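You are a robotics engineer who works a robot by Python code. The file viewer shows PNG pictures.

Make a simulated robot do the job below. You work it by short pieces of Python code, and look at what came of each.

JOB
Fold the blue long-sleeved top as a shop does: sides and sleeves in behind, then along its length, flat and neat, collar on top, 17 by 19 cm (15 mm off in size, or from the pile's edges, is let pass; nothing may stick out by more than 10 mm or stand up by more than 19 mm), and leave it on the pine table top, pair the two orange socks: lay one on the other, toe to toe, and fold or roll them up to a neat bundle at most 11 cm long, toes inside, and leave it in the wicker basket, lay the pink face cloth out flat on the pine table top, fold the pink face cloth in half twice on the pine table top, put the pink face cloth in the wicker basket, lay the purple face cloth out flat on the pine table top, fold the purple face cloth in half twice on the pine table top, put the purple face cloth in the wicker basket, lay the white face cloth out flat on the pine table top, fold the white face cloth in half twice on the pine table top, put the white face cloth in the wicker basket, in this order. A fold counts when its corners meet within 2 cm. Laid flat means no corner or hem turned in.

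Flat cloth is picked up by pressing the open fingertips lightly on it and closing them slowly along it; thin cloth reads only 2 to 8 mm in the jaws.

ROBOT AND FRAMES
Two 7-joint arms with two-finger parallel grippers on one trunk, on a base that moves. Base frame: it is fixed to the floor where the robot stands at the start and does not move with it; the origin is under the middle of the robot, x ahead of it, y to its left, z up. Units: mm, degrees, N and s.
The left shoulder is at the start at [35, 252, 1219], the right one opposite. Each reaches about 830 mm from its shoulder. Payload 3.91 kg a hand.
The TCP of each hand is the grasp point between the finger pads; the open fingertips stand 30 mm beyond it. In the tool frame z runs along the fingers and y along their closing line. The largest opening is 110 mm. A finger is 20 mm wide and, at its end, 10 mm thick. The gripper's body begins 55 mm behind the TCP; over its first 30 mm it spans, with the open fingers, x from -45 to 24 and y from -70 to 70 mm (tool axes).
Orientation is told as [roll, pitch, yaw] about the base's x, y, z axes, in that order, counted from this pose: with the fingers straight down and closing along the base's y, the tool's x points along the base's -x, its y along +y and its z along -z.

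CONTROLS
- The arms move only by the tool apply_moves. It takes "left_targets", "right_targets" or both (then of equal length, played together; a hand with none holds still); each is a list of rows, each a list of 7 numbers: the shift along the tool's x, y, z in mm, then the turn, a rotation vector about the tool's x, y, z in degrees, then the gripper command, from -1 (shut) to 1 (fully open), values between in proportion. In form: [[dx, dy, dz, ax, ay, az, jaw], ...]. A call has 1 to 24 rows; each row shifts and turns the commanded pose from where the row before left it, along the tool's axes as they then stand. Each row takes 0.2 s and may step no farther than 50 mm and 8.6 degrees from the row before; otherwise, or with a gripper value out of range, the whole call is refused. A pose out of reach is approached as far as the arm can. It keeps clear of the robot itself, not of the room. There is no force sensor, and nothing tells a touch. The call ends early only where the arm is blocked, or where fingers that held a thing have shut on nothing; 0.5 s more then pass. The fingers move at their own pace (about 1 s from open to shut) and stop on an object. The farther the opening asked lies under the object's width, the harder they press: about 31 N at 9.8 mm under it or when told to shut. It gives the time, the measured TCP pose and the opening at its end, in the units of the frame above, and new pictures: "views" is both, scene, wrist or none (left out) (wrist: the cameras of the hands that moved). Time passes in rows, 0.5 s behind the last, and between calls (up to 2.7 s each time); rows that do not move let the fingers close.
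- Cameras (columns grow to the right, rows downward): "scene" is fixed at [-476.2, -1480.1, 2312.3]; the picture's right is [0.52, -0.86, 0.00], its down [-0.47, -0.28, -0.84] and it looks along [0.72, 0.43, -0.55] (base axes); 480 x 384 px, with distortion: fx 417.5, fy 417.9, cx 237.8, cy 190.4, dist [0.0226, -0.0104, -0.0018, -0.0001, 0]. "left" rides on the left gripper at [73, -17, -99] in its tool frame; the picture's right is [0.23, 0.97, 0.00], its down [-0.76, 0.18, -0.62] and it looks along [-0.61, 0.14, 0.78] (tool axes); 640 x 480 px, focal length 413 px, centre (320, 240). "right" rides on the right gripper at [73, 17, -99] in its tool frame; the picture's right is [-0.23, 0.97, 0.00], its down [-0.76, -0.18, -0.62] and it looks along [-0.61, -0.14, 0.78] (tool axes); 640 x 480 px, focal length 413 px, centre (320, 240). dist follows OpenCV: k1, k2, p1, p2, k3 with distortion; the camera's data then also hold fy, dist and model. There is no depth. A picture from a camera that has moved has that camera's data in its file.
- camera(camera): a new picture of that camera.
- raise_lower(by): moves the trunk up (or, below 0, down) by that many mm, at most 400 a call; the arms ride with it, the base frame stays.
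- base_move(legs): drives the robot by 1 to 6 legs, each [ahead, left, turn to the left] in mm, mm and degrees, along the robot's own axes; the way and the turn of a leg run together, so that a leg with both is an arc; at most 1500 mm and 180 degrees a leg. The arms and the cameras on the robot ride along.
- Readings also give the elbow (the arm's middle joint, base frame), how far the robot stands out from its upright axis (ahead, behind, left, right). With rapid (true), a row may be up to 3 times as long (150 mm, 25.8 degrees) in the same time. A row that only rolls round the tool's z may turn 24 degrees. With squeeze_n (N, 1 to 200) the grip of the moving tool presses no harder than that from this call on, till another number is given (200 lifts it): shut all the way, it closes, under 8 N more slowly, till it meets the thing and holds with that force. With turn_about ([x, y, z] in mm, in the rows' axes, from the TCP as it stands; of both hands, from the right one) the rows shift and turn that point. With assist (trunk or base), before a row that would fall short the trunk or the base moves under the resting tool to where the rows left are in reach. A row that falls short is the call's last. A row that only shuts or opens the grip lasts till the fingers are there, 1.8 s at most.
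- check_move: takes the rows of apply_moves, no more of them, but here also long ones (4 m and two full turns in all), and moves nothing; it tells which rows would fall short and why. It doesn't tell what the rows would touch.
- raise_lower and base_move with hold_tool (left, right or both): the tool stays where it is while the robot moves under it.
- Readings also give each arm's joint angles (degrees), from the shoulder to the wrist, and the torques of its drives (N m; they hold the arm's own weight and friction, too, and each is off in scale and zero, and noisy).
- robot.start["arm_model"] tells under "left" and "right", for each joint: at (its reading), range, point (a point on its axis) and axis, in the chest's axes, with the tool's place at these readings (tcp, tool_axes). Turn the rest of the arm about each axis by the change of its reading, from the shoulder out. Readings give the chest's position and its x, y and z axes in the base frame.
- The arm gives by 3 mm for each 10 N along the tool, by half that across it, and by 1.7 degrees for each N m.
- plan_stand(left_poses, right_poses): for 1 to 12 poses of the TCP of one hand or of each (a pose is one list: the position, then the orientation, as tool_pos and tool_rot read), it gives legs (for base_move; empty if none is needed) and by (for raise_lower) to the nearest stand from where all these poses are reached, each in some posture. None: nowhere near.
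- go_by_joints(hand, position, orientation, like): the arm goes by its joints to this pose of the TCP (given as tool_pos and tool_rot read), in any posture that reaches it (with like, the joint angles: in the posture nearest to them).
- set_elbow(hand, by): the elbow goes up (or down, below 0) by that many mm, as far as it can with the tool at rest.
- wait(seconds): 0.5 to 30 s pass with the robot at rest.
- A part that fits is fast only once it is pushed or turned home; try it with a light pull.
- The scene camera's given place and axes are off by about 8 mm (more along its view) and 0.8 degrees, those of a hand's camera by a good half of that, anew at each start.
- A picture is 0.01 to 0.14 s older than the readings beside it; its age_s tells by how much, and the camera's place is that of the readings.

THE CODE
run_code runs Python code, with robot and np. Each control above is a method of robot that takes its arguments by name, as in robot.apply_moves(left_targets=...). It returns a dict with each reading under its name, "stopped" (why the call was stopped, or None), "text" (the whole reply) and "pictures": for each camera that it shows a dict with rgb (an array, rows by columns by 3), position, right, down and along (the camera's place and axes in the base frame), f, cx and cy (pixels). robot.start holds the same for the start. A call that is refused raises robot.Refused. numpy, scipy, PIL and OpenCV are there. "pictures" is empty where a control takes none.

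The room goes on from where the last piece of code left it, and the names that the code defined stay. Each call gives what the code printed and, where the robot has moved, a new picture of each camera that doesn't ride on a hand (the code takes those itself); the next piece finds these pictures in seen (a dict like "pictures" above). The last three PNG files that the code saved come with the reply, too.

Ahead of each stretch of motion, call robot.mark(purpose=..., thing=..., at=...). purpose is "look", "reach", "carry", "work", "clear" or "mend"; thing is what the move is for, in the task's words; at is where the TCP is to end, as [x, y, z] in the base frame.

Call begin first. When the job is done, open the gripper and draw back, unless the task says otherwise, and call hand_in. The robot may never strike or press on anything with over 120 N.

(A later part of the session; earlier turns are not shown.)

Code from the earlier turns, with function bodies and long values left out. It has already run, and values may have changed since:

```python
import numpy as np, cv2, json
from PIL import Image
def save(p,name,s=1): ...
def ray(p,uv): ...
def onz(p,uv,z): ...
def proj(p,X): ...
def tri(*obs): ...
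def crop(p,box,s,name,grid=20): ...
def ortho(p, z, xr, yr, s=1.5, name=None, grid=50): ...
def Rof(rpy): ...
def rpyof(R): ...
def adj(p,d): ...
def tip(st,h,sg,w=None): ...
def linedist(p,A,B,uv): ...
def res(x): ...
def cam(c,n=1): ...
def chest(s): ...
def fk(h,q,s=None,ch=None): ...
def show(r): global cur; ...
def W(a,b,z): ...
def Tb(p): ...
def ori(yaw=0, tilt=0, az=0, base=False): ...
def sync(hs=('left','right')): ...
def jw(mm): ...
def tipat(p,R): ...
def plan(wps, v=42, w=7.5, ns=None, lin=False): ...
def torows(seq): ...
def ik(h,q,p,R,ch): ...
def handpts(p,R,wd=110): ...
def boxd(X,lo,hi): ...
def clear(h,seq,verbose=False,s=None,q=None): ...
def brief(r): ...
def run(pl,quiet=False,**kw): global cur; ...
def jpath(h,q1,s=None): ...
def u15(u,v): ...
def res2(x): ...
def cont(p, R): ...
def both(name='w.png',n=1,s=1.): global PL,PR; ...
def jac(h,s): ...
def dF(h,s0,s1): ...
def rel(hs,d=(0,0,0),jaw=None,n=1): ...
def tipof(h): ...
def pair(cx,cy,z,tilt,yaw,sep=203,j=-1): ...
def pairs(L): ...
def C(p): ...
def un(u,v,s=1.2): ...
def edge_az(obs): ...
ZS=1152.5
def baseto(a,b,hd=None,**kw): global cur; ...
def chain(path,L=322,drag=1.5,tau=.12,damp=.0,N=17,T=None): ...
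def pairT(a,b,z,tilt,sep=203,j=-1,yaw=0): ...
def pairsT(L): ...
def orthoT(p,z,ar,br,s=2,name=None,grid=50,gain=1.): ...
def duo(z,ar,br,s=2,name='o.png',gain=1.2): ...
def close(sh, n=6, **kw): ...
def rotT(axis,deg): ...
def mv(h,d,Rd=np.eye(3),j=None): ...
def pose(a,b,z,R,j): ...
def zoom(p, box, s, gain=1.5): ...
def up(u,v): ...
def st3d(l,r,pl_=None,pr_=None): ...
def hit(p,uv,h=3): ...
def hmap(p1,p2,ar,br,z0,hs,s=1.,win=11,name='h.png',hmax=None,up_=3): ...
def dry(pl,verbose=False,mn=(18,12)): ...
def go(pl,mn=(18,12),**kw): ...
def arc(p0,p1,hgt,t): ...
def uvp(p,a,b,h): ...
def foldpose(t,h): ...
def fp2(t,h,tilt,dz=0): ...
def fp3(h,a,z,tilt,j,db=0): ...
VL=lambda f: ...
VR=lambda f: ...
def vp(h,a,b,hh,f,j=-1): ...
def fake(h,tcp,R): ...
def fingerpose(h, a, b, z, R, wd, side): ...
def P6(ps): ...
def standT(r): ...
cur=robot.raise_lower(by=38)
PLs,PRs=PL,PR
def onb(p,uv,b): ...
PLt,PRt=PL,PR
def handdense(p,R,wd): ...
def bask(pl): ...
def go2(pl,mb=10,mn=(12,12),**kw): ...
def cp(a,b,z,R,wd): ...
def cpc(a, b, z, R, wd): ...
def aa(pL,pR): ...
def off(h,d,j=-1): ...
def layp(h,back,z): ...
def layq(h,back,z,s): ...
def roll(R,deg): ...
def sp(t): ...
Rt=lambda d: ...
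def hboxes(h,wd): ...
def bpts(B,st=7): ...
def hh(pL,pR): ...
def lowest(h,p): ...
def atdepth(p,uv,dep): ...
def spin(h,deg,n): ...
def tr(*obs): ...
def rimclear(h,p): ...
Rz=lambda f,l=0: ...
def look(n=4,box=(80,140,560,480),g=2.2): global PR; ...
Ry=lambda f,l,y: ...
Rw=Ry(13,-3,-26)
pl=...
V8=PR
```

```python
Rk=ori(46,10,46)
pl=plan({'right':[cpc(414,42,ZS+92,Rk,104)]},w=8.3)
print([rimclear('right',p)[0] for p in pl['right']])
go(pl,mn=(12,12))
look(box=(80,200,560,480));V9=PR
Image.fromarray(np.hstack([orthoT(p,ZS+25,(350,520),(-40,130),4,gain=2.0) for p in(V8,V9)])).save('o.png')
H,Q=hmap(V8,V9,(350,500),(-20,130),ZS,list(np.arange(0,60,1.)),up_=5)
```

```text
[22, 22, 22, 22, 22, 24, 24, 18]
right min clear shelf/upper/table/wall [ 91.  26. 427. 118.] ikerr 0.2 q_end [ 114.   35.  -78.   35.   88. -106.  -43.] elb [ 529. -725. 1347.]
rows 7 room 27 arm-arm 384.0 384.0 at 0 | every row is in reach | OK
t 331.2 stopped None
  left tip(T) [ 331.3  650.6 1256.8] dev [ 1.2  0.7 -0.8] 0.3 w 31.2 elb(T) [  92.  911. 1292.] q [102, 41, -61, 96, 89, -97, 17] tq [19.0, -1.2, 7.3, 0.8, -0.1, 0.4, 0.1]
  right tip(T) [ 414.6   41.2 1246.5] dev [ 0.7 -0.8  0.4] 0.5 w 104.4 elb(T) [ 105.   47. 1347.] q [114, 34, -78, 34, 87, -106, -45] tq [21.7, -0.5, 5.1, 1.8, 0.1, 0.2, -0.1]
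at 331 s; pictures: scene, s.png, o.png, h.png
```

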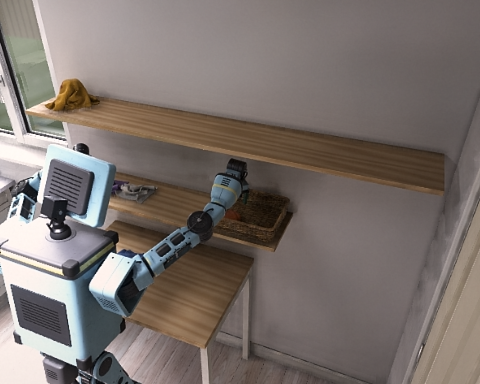

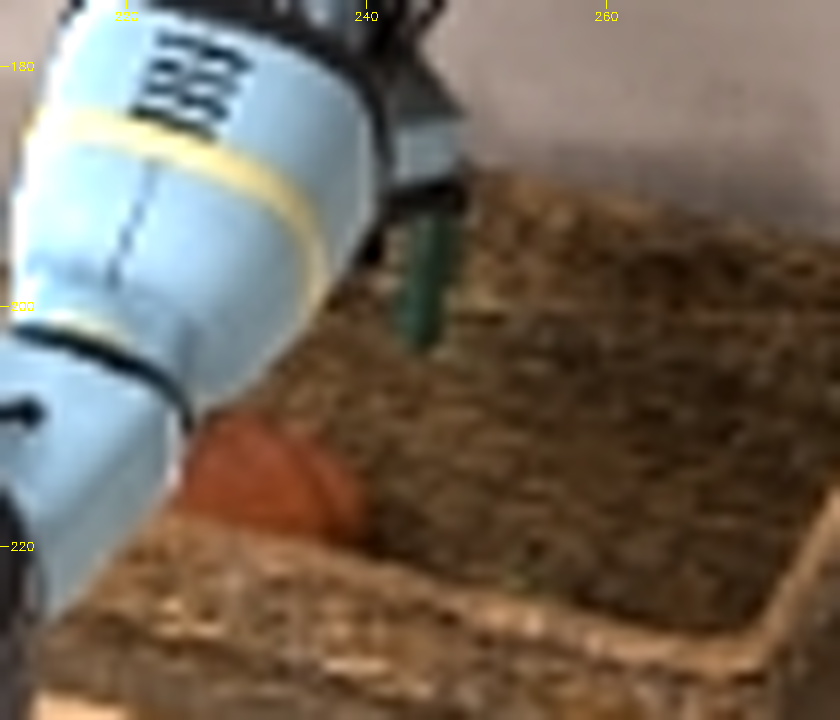

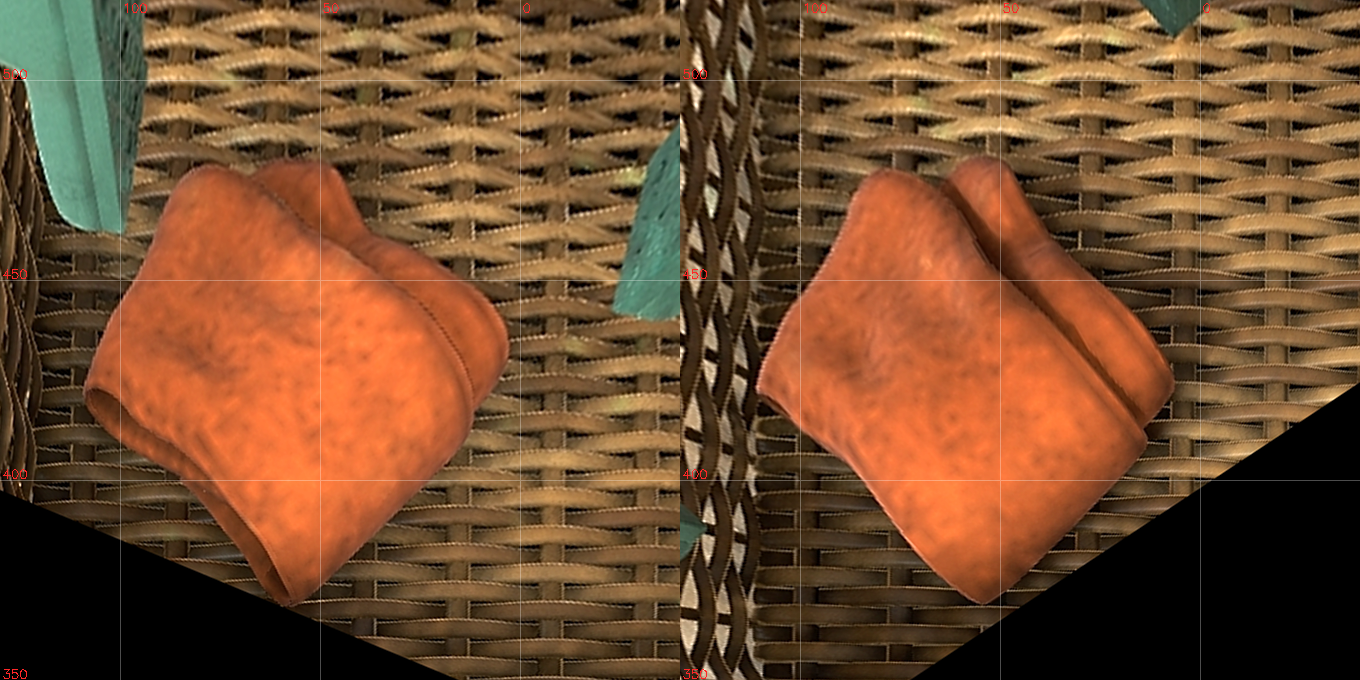

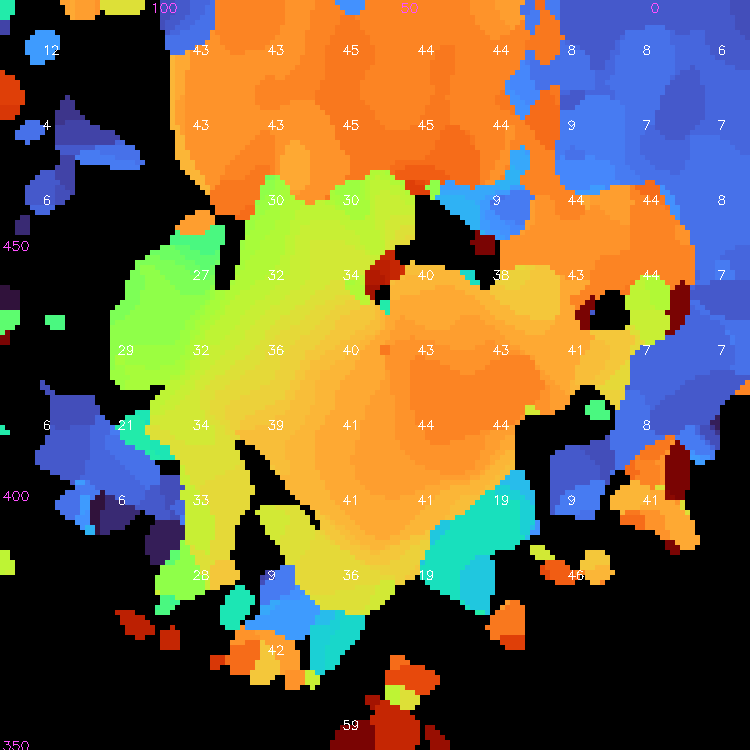

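```python
def gob(pl,mr=3,**kw):
    m=min(rimclear(h,p)[0] for h in pl for p in pl[h] if Tb(p[0])[1]<300);print('rim',m)
    if m<mr: raise RuntimeError('rim')
    return go(pl,mn=(12,12),**kw)
Rk=ori(47,12,47)
pl=plan({'right':[cpc(426,56,ZS+50,Rk,96),cpc(427,57,ZS+15,Rk,96)]},v=[24,14])
print([rimclear('right',p) for p in pl['right']][-1])
gob(pl)
look(box=(40,160,600,480))
```

```text
(8, [348.0, 75.0, 95.0])
rim 8
right min clear shelf/upper/table/wall [ 14.  35. 421. 107.] ikerr 0.2 q_end [104.  39. -75.  46.  88. -98. -39.] elb [ 529. -748. 1298.]
rows 5 room 57 arm-arm 384.0 384.0 at 0 | every row is in reach | OK
t 332.6 stopped None
  left tip(T) [ 331.1  650.3 1257. ] dev [ 1.   0.4 -0.6] 0.3 w 31.2 elb(T) [  92.  911. 1292.] q [102, 41, -61, 96, 89, -97, 17] tq [19.5, -0.9, 7.3, 0.8, -0.2, 0.4, 0.1]
  right tip(T) [ 427.3   55.5 1169.5] dev [ 0.4 -1.4  0.1] 0.3 w 96.6 elb(T) [  99.   21. 1302.] q [106, 39, -78, 46, 90, -97, -40] tq [22.0, -0.2, 6.0, 1.3, 0.0, 0.1, -0.0]
at 333 s; pictures: scene, z1.png, s.png
```

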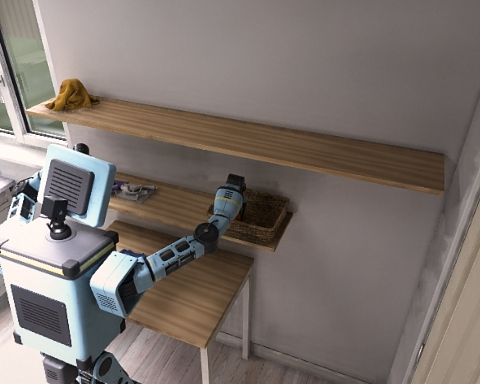

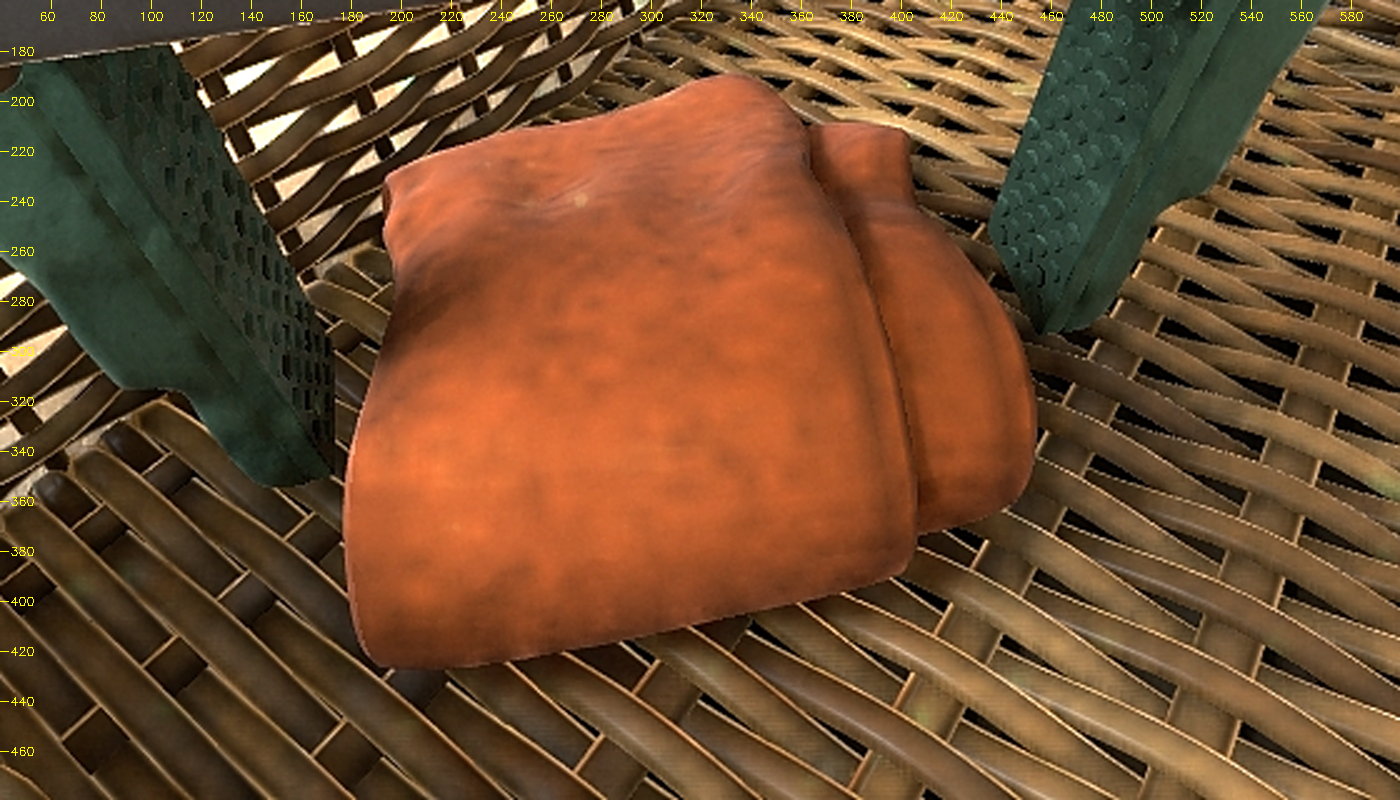

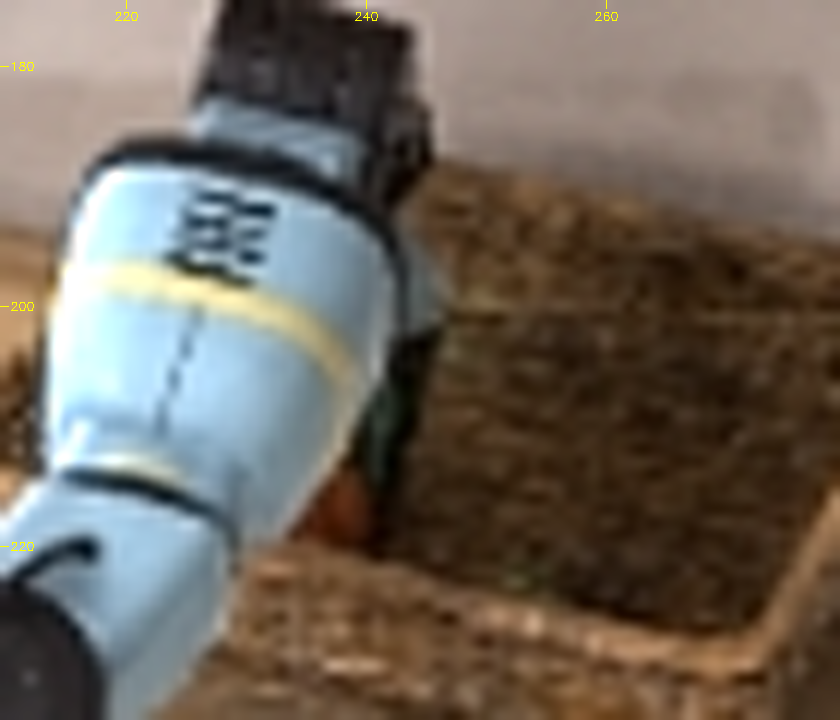

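```python
run(plan({'right':[cpc(428,57,ZS+12,Rk,54)]*2},ns=[4,1],lin=True),quiet=True)
look(box=(40,160,600,480));import shutil;shutil.copy('z1.png','z0.png')
pl=plan({'right':[cpc(428,57,ZS+14,Rk,90),cpc(426,54,ZS+50,Rk,92),cpc(414,42,ZS+92,ori(46,10,46),104)]},ns=[3,2,2])
gob(pl)
PR=cam('right',6);PR['cam']='right';V10=PR
Image.fromarray(np.hstack([orthoT(p,ZS+25,(350,520),(-40,130),4,gain=2.0) for p in(V9,V10)])).save('o.png')
Image.open('z0.png').save('z2.png')
```

```text
rim 6
right min clear shelf/upper/table/wall [ 11.  35. 422. 106.] ikerr 0.3 q_end [ 115.   35.  -80.   35.   89. -106.  -43.] elb [ 528. -725. 1348.]
rows 7 room 35 arm-arm 384.0 384.0 at 0 | every row is in reach | OK
t 337.3 stopped None
  left tip(T) [ 331.   650.3 1256.6] dev [ 0.9  0.4 -1. ] 0.3 w 31.2 elb(T) [  92.  911. 1292.] q [102, 41, -61, 96, 89, -97, 17] tq [19.3, -1.1, 7.5, 0.8, -0.1, 0.3, 0.1]
  right tip(T) [ 414.4   40.6 1246. ] dev [ 0.5 -1.5 -0.2] 0.4 w 104.4 elb(T) [ 105.   46. 1346.] q [114, 34, -78, 34, 87, -106, -44] tq [22.0, -0.7, 4.3, 2.4, 0.0, 0.1, 0.0]
at 337 s; pictures: scene, z0.png, o.png, z2.png
```

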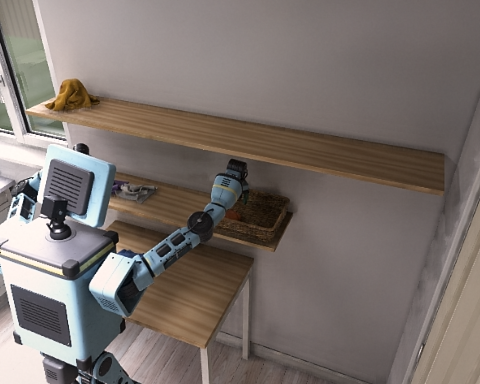

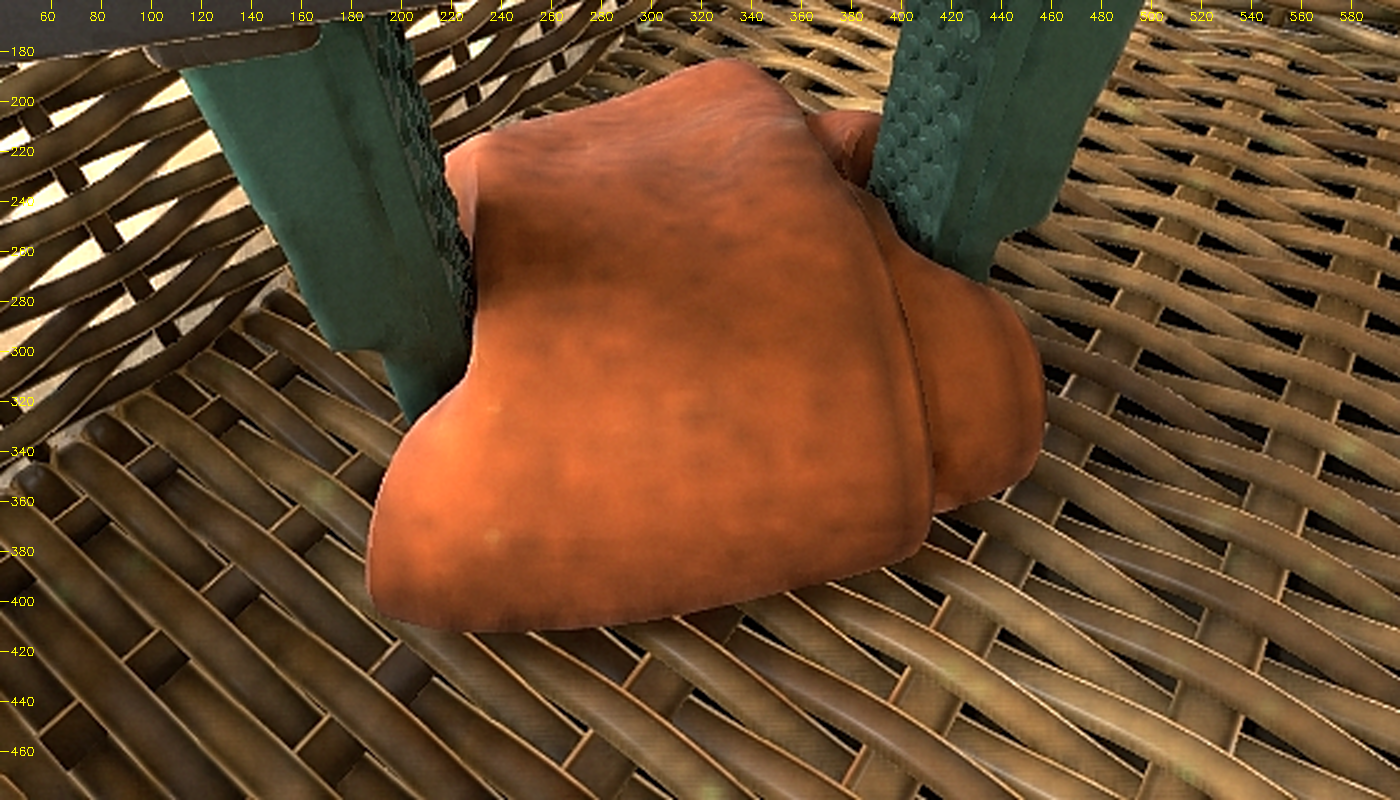

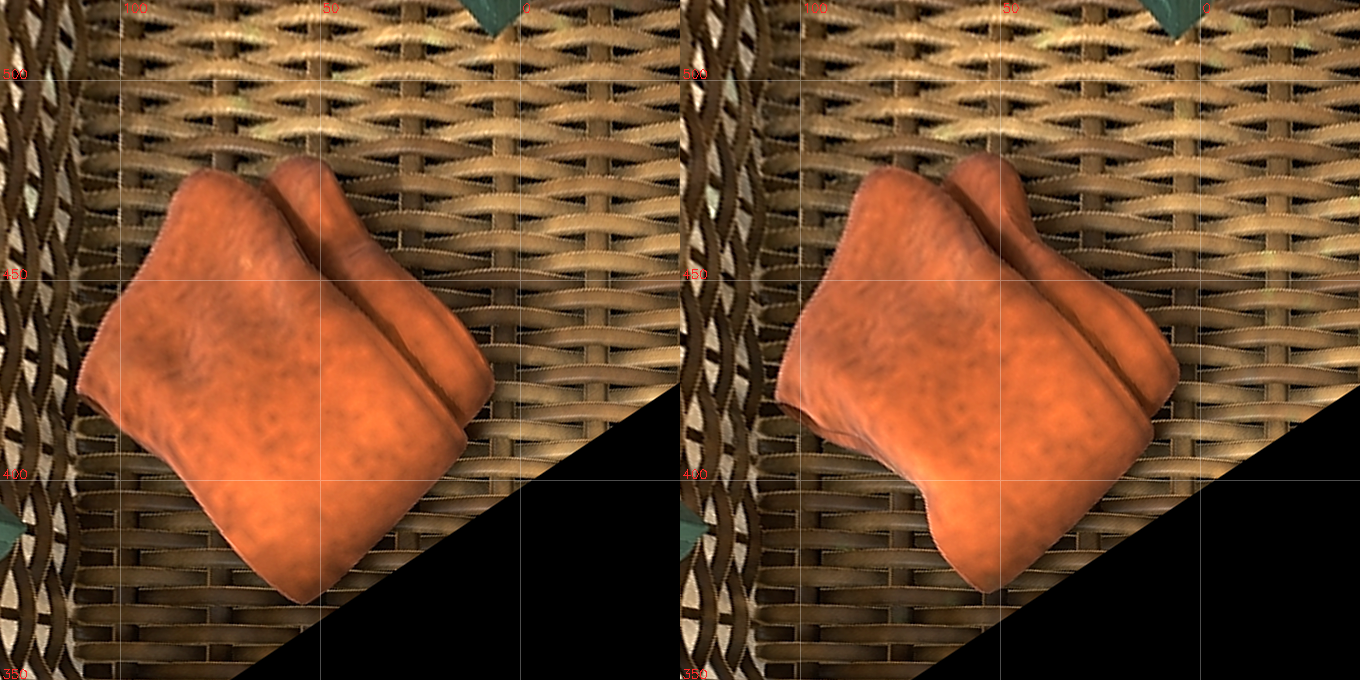

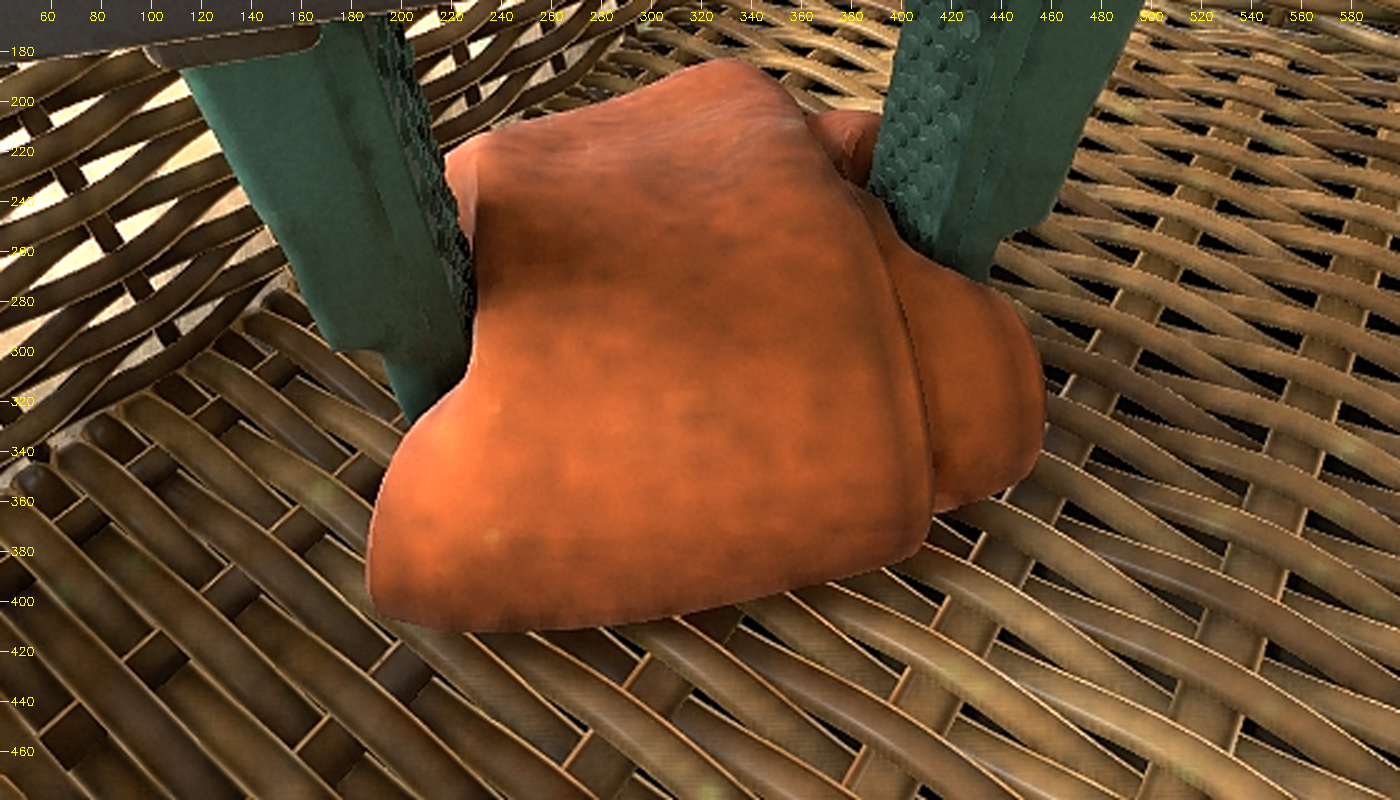

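```python
import inspect
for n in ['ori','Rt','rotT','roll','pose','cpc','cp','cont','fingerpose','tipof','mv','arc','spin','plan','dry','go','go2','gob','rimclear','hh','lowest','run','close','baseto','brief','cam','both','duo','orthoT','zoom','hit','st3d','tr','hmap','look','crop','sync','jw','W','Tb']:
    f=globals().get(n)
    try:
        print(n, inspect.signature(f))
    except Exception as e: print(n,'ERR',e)
print(cur.keys() if isinstance(cur,dict) else type(cur))
s=robot.camera(camera='scene')
from PIL import Image
Image.fromarray(s['pictures']['scene']['rgb']).resize((1440,1152),Image.LANCZOS).save('sc.png')
print(s['text'])
both('x.png',2)
```

```text
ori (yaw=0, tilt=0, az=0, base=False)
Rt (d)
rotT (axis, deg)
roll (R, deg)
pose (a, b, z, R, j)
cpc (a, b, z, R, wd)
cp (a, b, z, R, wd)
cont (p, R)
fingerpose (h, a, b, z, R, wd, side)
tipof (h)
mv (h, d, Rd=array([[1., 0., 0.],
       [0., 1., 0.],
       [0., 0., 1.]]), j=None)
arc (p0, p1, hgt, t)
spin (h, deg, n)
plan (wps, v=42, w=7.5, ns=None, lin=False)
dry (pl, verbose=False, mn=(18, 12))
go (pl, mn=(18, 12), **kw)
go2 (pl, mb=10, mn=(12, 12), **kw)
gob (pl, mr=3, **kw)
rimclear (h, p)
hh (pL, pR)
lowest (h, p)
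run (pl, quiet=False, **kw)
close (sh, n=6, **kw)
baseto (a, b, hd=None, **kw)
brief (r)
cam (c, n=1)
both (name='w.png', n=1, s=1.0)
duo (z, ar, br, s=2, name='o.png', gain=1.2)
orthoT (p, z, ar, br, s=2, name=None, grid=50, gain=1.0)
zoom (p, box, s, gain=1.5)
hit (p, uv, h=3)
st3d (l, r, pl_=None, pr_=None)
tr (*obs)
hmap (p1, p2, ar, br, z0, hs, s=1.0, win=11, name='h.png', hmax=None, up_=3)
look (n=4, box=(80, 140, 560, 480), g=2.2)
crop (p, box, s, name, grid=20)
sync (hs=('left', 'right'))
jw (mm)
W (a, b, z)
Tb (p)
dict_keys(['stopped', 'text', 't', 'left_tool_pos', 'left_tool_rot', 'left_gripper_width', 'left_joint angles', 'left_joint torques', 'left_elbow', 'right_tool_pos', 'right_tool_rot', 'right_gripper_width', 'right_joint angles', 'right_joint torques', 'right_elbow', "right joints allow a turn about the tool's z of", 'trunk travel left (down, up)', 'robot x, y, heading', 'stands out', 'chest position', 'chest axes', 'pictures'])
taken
at 337 s; pictures: sc.png, x.png
```

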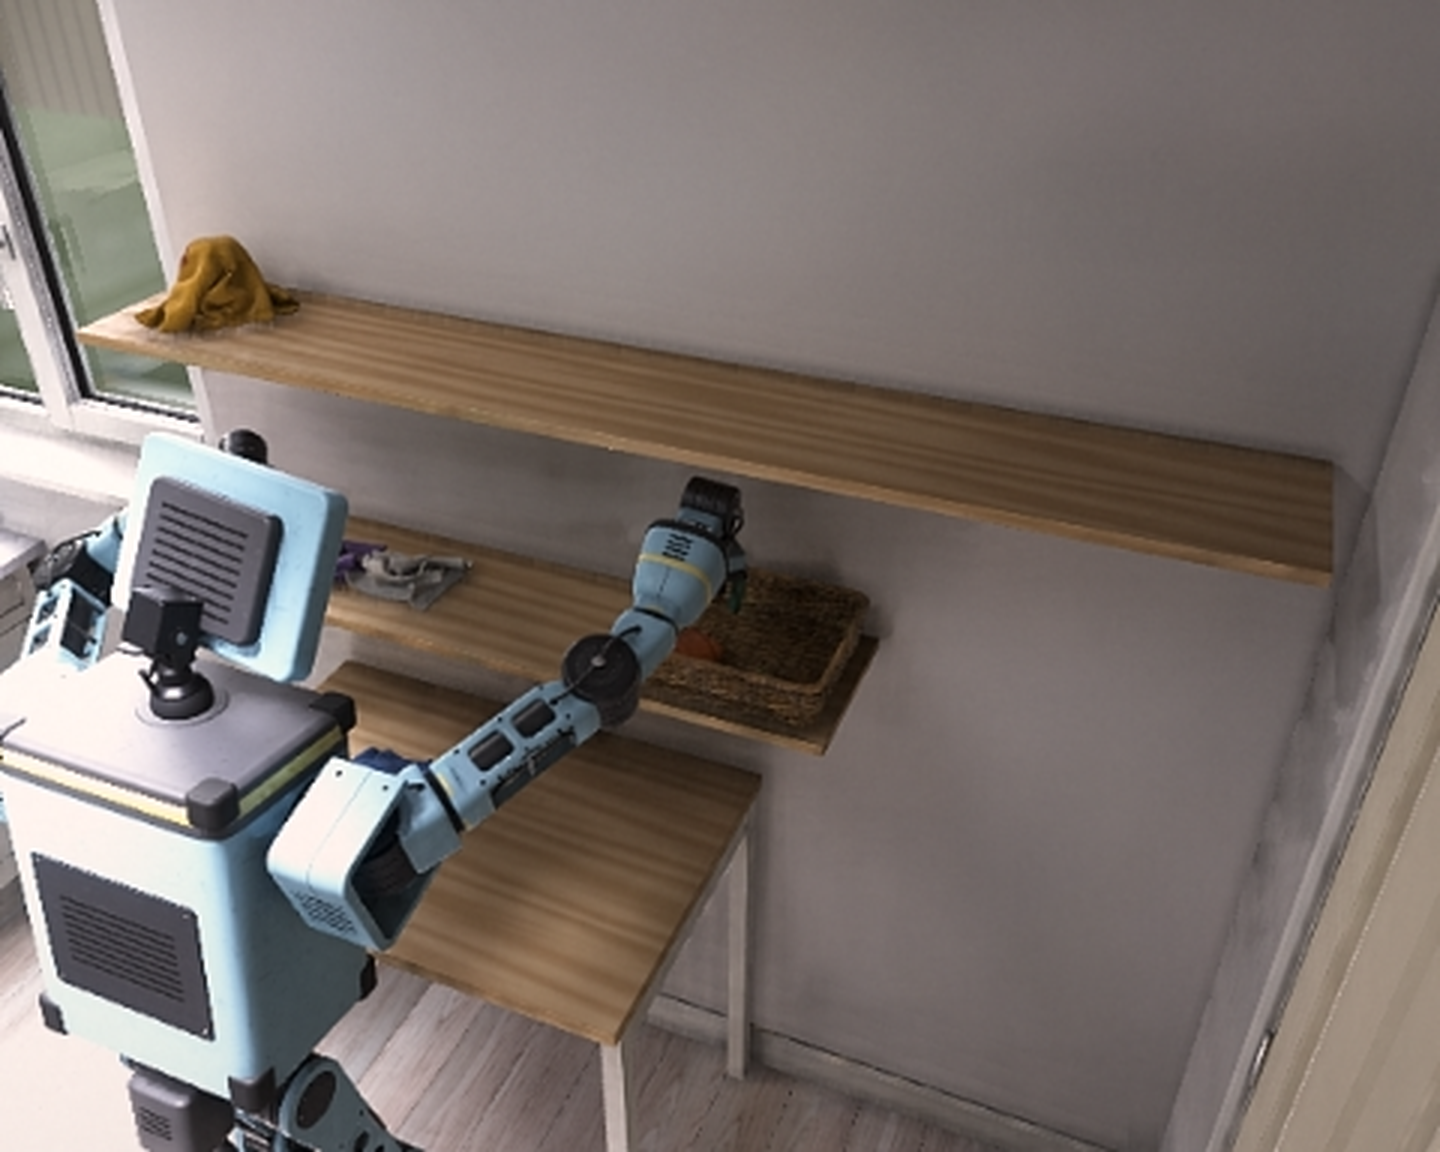

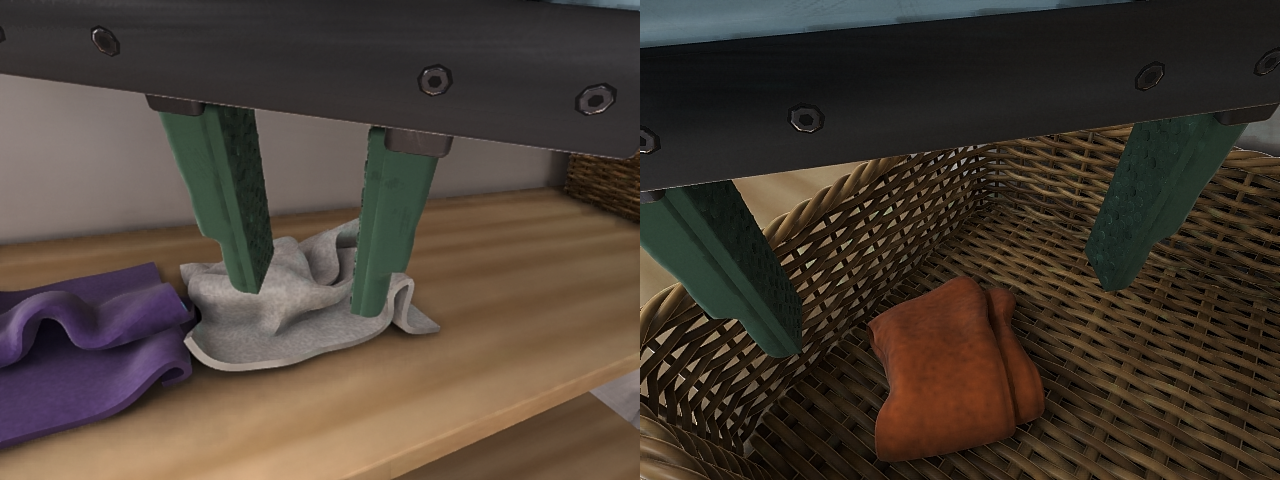

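```python
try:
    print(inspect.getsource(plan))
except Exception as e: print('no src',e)
import dis
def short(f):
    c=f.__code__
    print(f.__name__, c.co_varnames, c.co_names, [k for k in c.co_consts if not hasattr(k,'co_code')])
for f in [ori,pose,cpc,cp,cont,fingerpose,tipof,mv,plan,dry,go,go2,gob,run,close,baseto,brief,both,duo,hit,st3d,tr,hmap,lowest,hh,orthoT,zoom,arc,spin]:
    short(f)
print(cur['text'])
im=np.vstack([np.hstack([PLs['rgb'],PRs['rgb']]),np.hstack([PLt['rgb'],PRt['rgb']])])
Image.fromarray(im).save('a.png')
```

```text
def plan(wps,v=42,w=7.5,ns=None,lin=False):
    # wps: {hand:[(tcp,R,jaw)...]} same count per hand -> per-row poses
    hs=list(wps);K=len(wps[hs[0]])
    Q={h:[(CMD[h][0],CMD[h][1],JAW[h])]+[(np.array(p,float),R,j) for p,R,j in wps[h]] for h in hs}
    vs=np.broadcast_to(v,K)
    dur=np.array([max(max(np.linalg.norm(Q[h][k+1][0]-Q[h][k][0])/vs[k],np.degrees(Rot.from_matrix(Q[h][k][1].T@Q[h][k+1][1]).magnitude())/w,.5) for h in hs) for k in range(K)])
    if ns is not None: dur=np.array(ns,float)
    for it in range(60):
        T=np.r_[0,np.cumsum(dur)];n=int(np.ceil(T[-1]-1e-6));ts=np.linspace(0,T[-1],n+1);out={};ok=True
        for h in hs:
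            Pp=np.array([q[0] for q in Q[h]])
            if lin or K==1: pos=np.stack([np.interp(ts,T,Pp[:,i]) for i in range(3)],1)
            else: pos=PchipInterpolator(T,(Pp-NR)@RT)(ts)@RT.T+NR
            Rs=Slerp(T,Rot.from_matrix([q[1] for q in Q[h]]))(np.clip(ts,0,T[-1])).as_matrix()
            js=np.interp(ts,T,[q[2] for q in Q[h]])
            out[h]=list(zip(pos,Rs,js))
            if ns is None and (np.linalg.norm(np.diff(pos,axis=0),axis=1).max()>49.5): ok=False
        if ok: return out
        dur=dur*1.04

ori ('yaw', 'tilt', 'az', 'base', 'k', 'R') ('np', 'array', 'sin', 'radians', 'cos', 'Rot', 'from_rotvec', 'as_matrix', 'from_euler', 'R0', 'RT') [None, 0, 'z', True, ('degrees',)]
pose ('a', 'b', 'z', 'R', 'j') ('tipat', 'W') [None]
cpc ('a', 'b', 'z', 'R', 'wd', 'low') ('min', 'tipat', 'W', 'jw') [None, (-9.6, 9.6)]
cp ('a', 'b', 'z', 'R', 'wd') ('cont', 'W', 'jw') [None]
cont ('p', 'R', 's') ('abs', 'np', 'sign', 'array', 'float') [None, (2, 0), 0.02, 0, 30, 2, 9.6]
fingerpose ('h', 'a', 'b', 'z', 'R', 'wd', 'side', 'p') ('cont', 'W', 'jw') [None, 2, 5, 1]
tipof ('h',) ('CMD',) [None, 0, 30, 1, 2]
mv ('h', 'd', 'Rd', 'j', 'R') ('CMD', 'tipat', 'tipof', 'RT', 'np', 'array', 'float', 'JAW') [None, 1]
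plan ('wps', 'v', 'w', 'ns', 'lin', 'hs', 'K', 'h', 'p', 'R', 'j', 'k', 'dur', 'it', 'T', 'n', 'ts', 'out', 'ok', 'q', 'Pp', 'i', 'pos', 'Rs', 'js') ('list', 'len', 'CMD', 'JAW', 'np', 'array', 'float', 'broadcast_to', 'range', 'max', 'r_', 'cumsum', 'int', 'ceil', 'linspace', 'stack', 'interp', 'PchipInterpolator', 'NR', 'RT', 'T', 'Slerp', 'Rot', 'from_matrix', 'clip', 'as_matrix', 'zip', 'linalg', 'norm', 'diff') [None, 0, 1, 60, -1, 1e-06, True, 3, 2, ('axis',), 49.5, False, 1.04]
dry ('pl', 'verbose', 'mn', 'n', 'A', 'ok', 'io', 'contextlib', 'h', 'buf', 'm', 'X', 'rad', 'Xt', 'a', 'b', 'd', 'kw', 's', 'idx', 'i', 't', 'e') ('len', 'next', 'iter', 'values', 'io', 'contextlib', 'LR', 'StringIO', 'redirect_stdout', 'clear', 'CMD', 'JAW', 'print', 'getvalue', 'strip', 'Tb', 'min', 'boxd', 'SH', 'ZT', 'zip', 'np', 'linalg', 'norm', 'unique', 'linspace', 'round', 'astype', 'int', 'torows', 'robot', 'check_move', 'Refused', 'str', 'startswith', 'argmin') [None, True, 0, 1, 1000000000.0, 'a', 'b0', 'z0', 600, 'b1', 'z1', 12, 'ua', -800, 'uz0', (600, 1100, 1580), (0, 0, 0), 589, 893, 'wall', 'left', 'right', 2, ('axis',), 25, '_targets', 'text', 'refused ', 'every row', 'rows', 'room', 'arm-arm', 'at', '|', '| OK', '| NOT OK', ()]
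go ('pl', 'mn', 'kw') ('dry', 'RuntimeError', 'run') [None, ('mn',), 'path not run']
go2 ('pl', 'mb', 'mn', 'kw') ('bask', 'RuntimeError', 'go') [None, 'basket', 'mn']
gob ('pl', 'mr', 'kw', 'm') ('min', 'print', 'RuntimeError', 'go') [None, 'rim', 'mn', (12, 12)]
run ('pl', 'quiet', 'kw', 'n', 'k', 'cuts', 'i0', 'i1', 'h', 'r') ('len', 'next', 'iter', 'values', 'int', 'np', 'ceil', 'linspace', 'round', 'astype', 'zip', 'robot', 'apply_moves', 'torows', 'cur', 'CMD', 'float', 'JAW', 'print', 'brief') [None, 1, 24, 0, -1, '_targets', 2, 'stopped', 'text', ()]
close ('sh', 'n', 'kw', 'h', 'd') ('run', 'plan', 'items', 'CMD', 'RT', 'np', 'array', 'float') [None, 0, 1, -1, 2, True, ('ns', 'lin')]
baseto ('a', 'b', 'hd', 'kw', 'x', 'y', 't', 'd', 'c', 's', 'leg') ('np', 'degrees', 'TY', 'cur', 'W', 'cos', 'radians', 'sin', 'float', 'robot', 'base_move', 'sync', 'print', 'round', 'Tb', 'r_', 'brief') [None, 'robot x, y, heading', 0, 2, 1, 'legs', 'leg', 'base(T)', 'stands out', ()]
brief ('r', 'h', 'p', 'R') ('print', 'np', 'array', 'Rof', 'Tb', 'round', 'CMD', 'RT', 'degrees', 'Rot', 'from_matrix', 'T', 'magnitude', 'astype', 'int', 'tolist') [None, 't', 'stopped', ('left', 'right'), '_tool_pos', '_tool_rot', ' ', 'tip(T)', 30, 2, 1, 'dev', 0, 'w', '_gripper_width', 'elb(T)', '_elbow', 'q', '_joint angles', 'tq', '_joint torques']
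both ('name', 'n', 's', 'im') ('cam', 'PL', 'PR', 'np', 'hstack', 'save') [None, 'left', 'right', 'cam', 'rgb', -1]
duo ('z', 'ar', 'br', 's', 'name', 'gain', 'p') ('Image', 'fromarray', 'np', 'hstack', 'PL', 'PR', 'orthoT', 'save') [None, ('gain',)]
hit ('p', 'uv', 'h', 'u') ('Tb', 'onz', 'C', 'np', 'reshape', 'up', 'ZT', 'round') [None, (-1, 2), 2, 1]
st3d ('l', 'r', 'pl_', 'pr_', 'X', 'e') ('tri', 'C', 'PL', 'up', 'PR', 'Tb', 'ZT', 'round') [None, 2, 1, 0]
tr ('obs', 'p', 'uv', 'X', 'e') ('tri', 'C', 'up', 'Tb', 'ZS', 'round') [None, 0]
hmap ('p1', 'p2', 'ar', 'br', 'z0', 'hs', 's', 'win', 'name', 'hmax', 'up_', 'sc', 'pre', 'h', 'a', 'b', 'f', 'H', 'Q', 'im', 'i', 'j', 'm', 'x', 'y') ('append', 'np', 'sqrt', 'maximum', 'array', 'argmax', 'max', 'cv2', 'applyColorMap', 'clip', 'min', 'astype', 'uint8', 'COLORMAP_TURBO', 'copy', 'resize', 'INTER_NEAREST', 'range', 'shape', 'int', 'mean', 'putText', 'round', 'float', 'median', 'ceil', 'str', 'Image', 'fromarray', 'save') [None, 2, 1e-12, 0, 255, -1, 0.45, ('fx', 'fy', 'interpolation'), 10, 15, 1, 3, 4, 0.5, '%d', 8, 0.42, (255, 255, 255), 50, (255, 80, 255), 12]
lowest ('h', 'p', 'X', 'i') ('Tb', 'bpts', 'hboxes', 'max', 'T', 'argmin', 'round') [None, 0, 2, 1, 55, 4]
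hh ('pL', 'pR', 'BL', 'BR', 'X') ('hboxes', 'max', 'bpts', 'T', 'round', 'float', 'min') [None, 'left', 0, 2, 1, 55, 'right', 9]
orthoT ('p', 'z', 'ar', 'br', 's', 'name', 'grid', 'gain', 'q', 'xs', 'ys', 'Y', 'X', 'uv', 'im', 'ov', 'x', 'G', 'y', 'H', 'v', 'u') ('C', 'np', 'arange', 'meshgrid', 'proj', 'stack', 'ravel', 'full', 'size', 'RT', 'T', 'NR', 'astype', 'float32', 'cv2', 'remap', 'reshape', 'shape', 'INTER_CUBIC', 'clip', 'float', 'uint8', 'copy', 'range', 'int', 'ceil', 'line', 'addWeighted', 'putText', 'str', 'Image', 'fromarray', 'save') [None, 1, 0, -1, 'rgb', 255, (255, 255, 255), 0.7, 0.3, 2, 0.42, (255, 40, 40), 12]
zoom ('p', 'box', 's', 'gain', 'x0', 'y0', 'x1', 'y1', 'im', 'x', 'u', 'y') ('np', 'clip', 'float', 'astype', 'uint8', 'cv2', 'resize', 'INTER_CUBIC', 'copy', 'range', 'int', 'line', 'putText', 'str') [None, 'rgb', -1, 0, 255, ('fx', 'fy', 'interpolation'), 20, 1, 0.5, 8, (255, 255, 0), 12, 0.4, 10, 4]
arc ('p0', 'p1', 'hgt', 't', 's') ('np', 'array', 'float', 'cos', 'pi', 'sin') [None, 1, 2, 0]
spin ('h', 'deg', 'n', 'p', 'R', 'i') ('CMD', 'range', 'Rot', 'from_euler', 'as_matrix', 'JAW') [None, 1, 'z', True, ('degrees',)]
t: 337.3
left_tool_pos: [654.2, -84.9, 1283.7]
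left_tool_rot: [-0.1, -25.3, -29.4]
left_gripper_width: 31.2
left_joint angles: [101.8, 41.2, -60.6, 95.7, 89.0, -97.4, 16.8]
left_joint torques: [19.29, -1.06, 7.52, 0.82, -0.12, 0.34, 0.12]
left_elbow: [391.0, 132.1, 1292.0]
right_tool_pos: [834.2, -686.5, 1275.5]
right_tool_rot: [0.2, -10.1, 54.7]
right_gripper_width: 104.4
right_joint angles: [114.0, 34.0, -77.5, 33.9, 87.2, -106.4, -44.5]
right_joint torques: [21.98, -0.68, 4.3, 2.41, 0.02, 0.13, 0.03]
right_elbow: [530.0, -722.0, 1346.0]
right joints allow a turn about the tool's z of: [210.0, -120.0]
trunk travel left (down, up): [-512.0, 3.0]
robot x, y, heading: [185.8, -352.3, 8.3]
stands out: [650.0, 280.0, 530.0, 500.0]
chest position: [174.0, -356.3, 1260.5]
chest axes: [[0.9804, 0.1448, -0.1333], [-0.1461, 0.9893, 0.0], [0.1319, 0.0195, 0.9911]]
at 337 s; pictures: a.png
```

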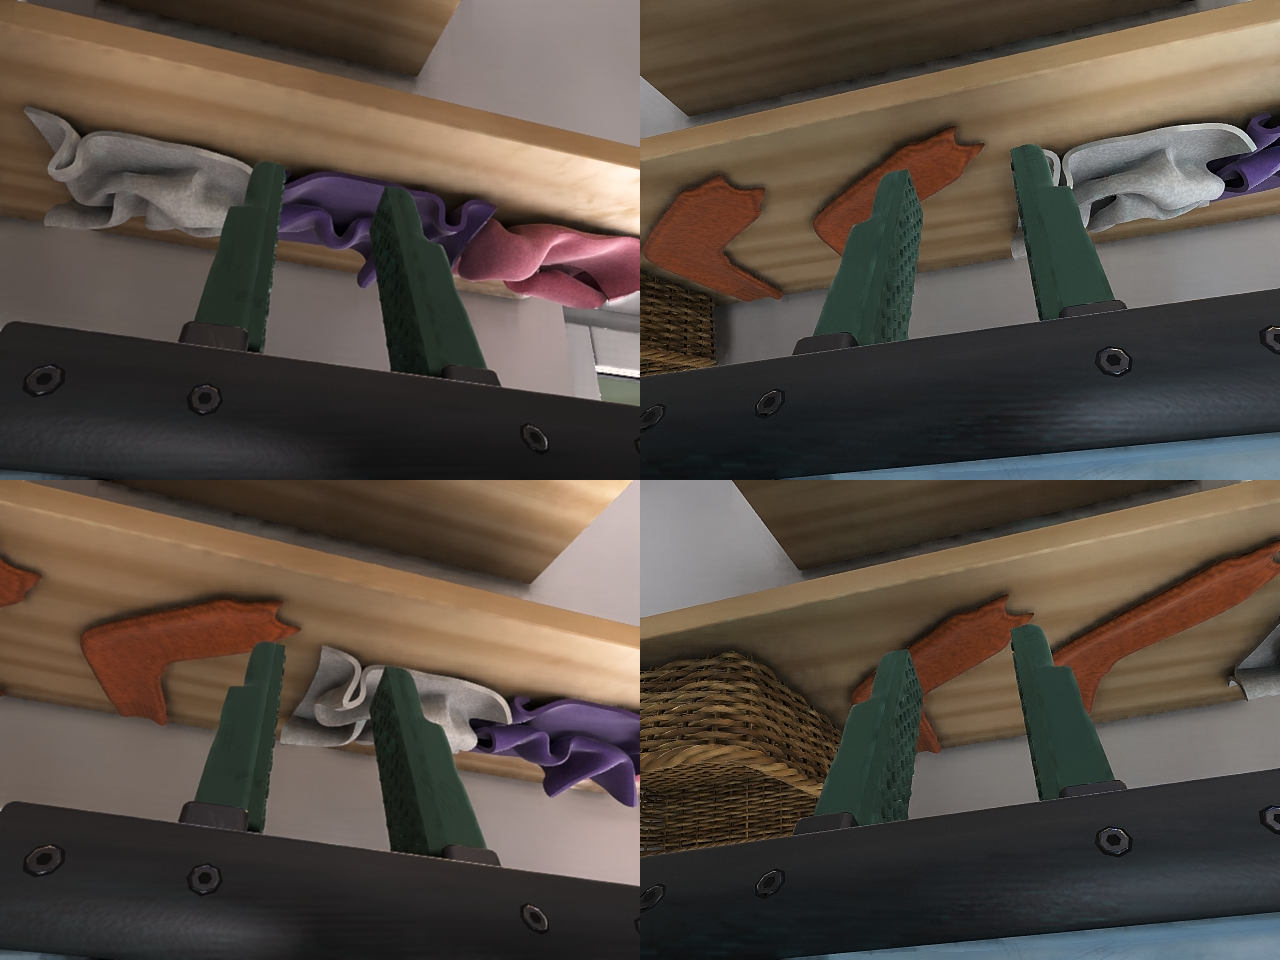

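```python
S0=robot.start['pictures']['scene']
im=Image.fromarray(S0['rgb']).resize((1440,1152),Image.LANCZOS);im.save('s0.png')
Image.fromarray(zoom(PLs,(0,130,400,330),3.2,1.3)).save('z1.png')
print(Tb(S0['position']))
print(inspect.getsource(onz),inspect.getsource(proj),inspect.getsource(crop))
for k in ['robot x, y, heading','stands out']: print(robot.start[k])
```

```text
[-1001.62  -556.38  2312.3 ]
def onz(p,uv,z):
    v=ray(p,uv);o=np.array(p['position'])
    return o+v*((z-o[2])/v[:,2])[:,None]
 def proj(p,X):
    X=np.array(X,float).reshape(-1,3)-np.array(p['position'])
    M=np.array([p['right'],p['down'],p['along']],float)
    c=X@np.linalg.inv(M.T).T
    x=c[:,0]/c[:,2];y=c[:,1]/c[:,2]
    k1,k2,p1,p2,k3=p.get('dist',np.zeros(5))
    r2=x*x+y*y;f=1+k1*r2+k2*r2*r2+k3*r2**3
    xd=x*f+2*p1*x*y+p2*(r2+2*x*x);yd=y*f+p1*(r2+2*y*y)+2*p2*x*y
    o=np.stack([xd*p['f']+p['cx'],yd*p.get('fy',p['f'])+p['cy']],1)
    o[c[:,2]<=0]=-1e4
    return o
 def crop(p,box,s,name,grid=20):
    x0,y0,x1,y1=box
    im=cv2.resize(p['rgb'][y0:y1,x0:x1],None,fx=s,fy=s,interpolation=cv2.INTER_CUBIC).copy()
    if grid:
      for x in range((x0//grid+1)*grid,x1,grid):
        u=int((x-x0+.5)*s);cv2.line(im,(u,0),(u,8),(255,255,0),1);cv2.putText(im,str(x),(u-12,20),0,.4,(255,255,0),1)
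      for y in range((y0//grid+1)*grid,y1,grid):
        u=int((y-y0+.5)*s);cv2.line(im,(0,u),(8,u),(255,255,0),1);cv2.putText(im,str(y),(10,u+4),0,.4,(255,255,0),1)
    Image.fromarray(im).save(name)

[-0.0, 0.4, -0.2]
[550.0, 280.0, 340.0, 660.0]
at 337 s; pictures: s0.png, z1.png
```

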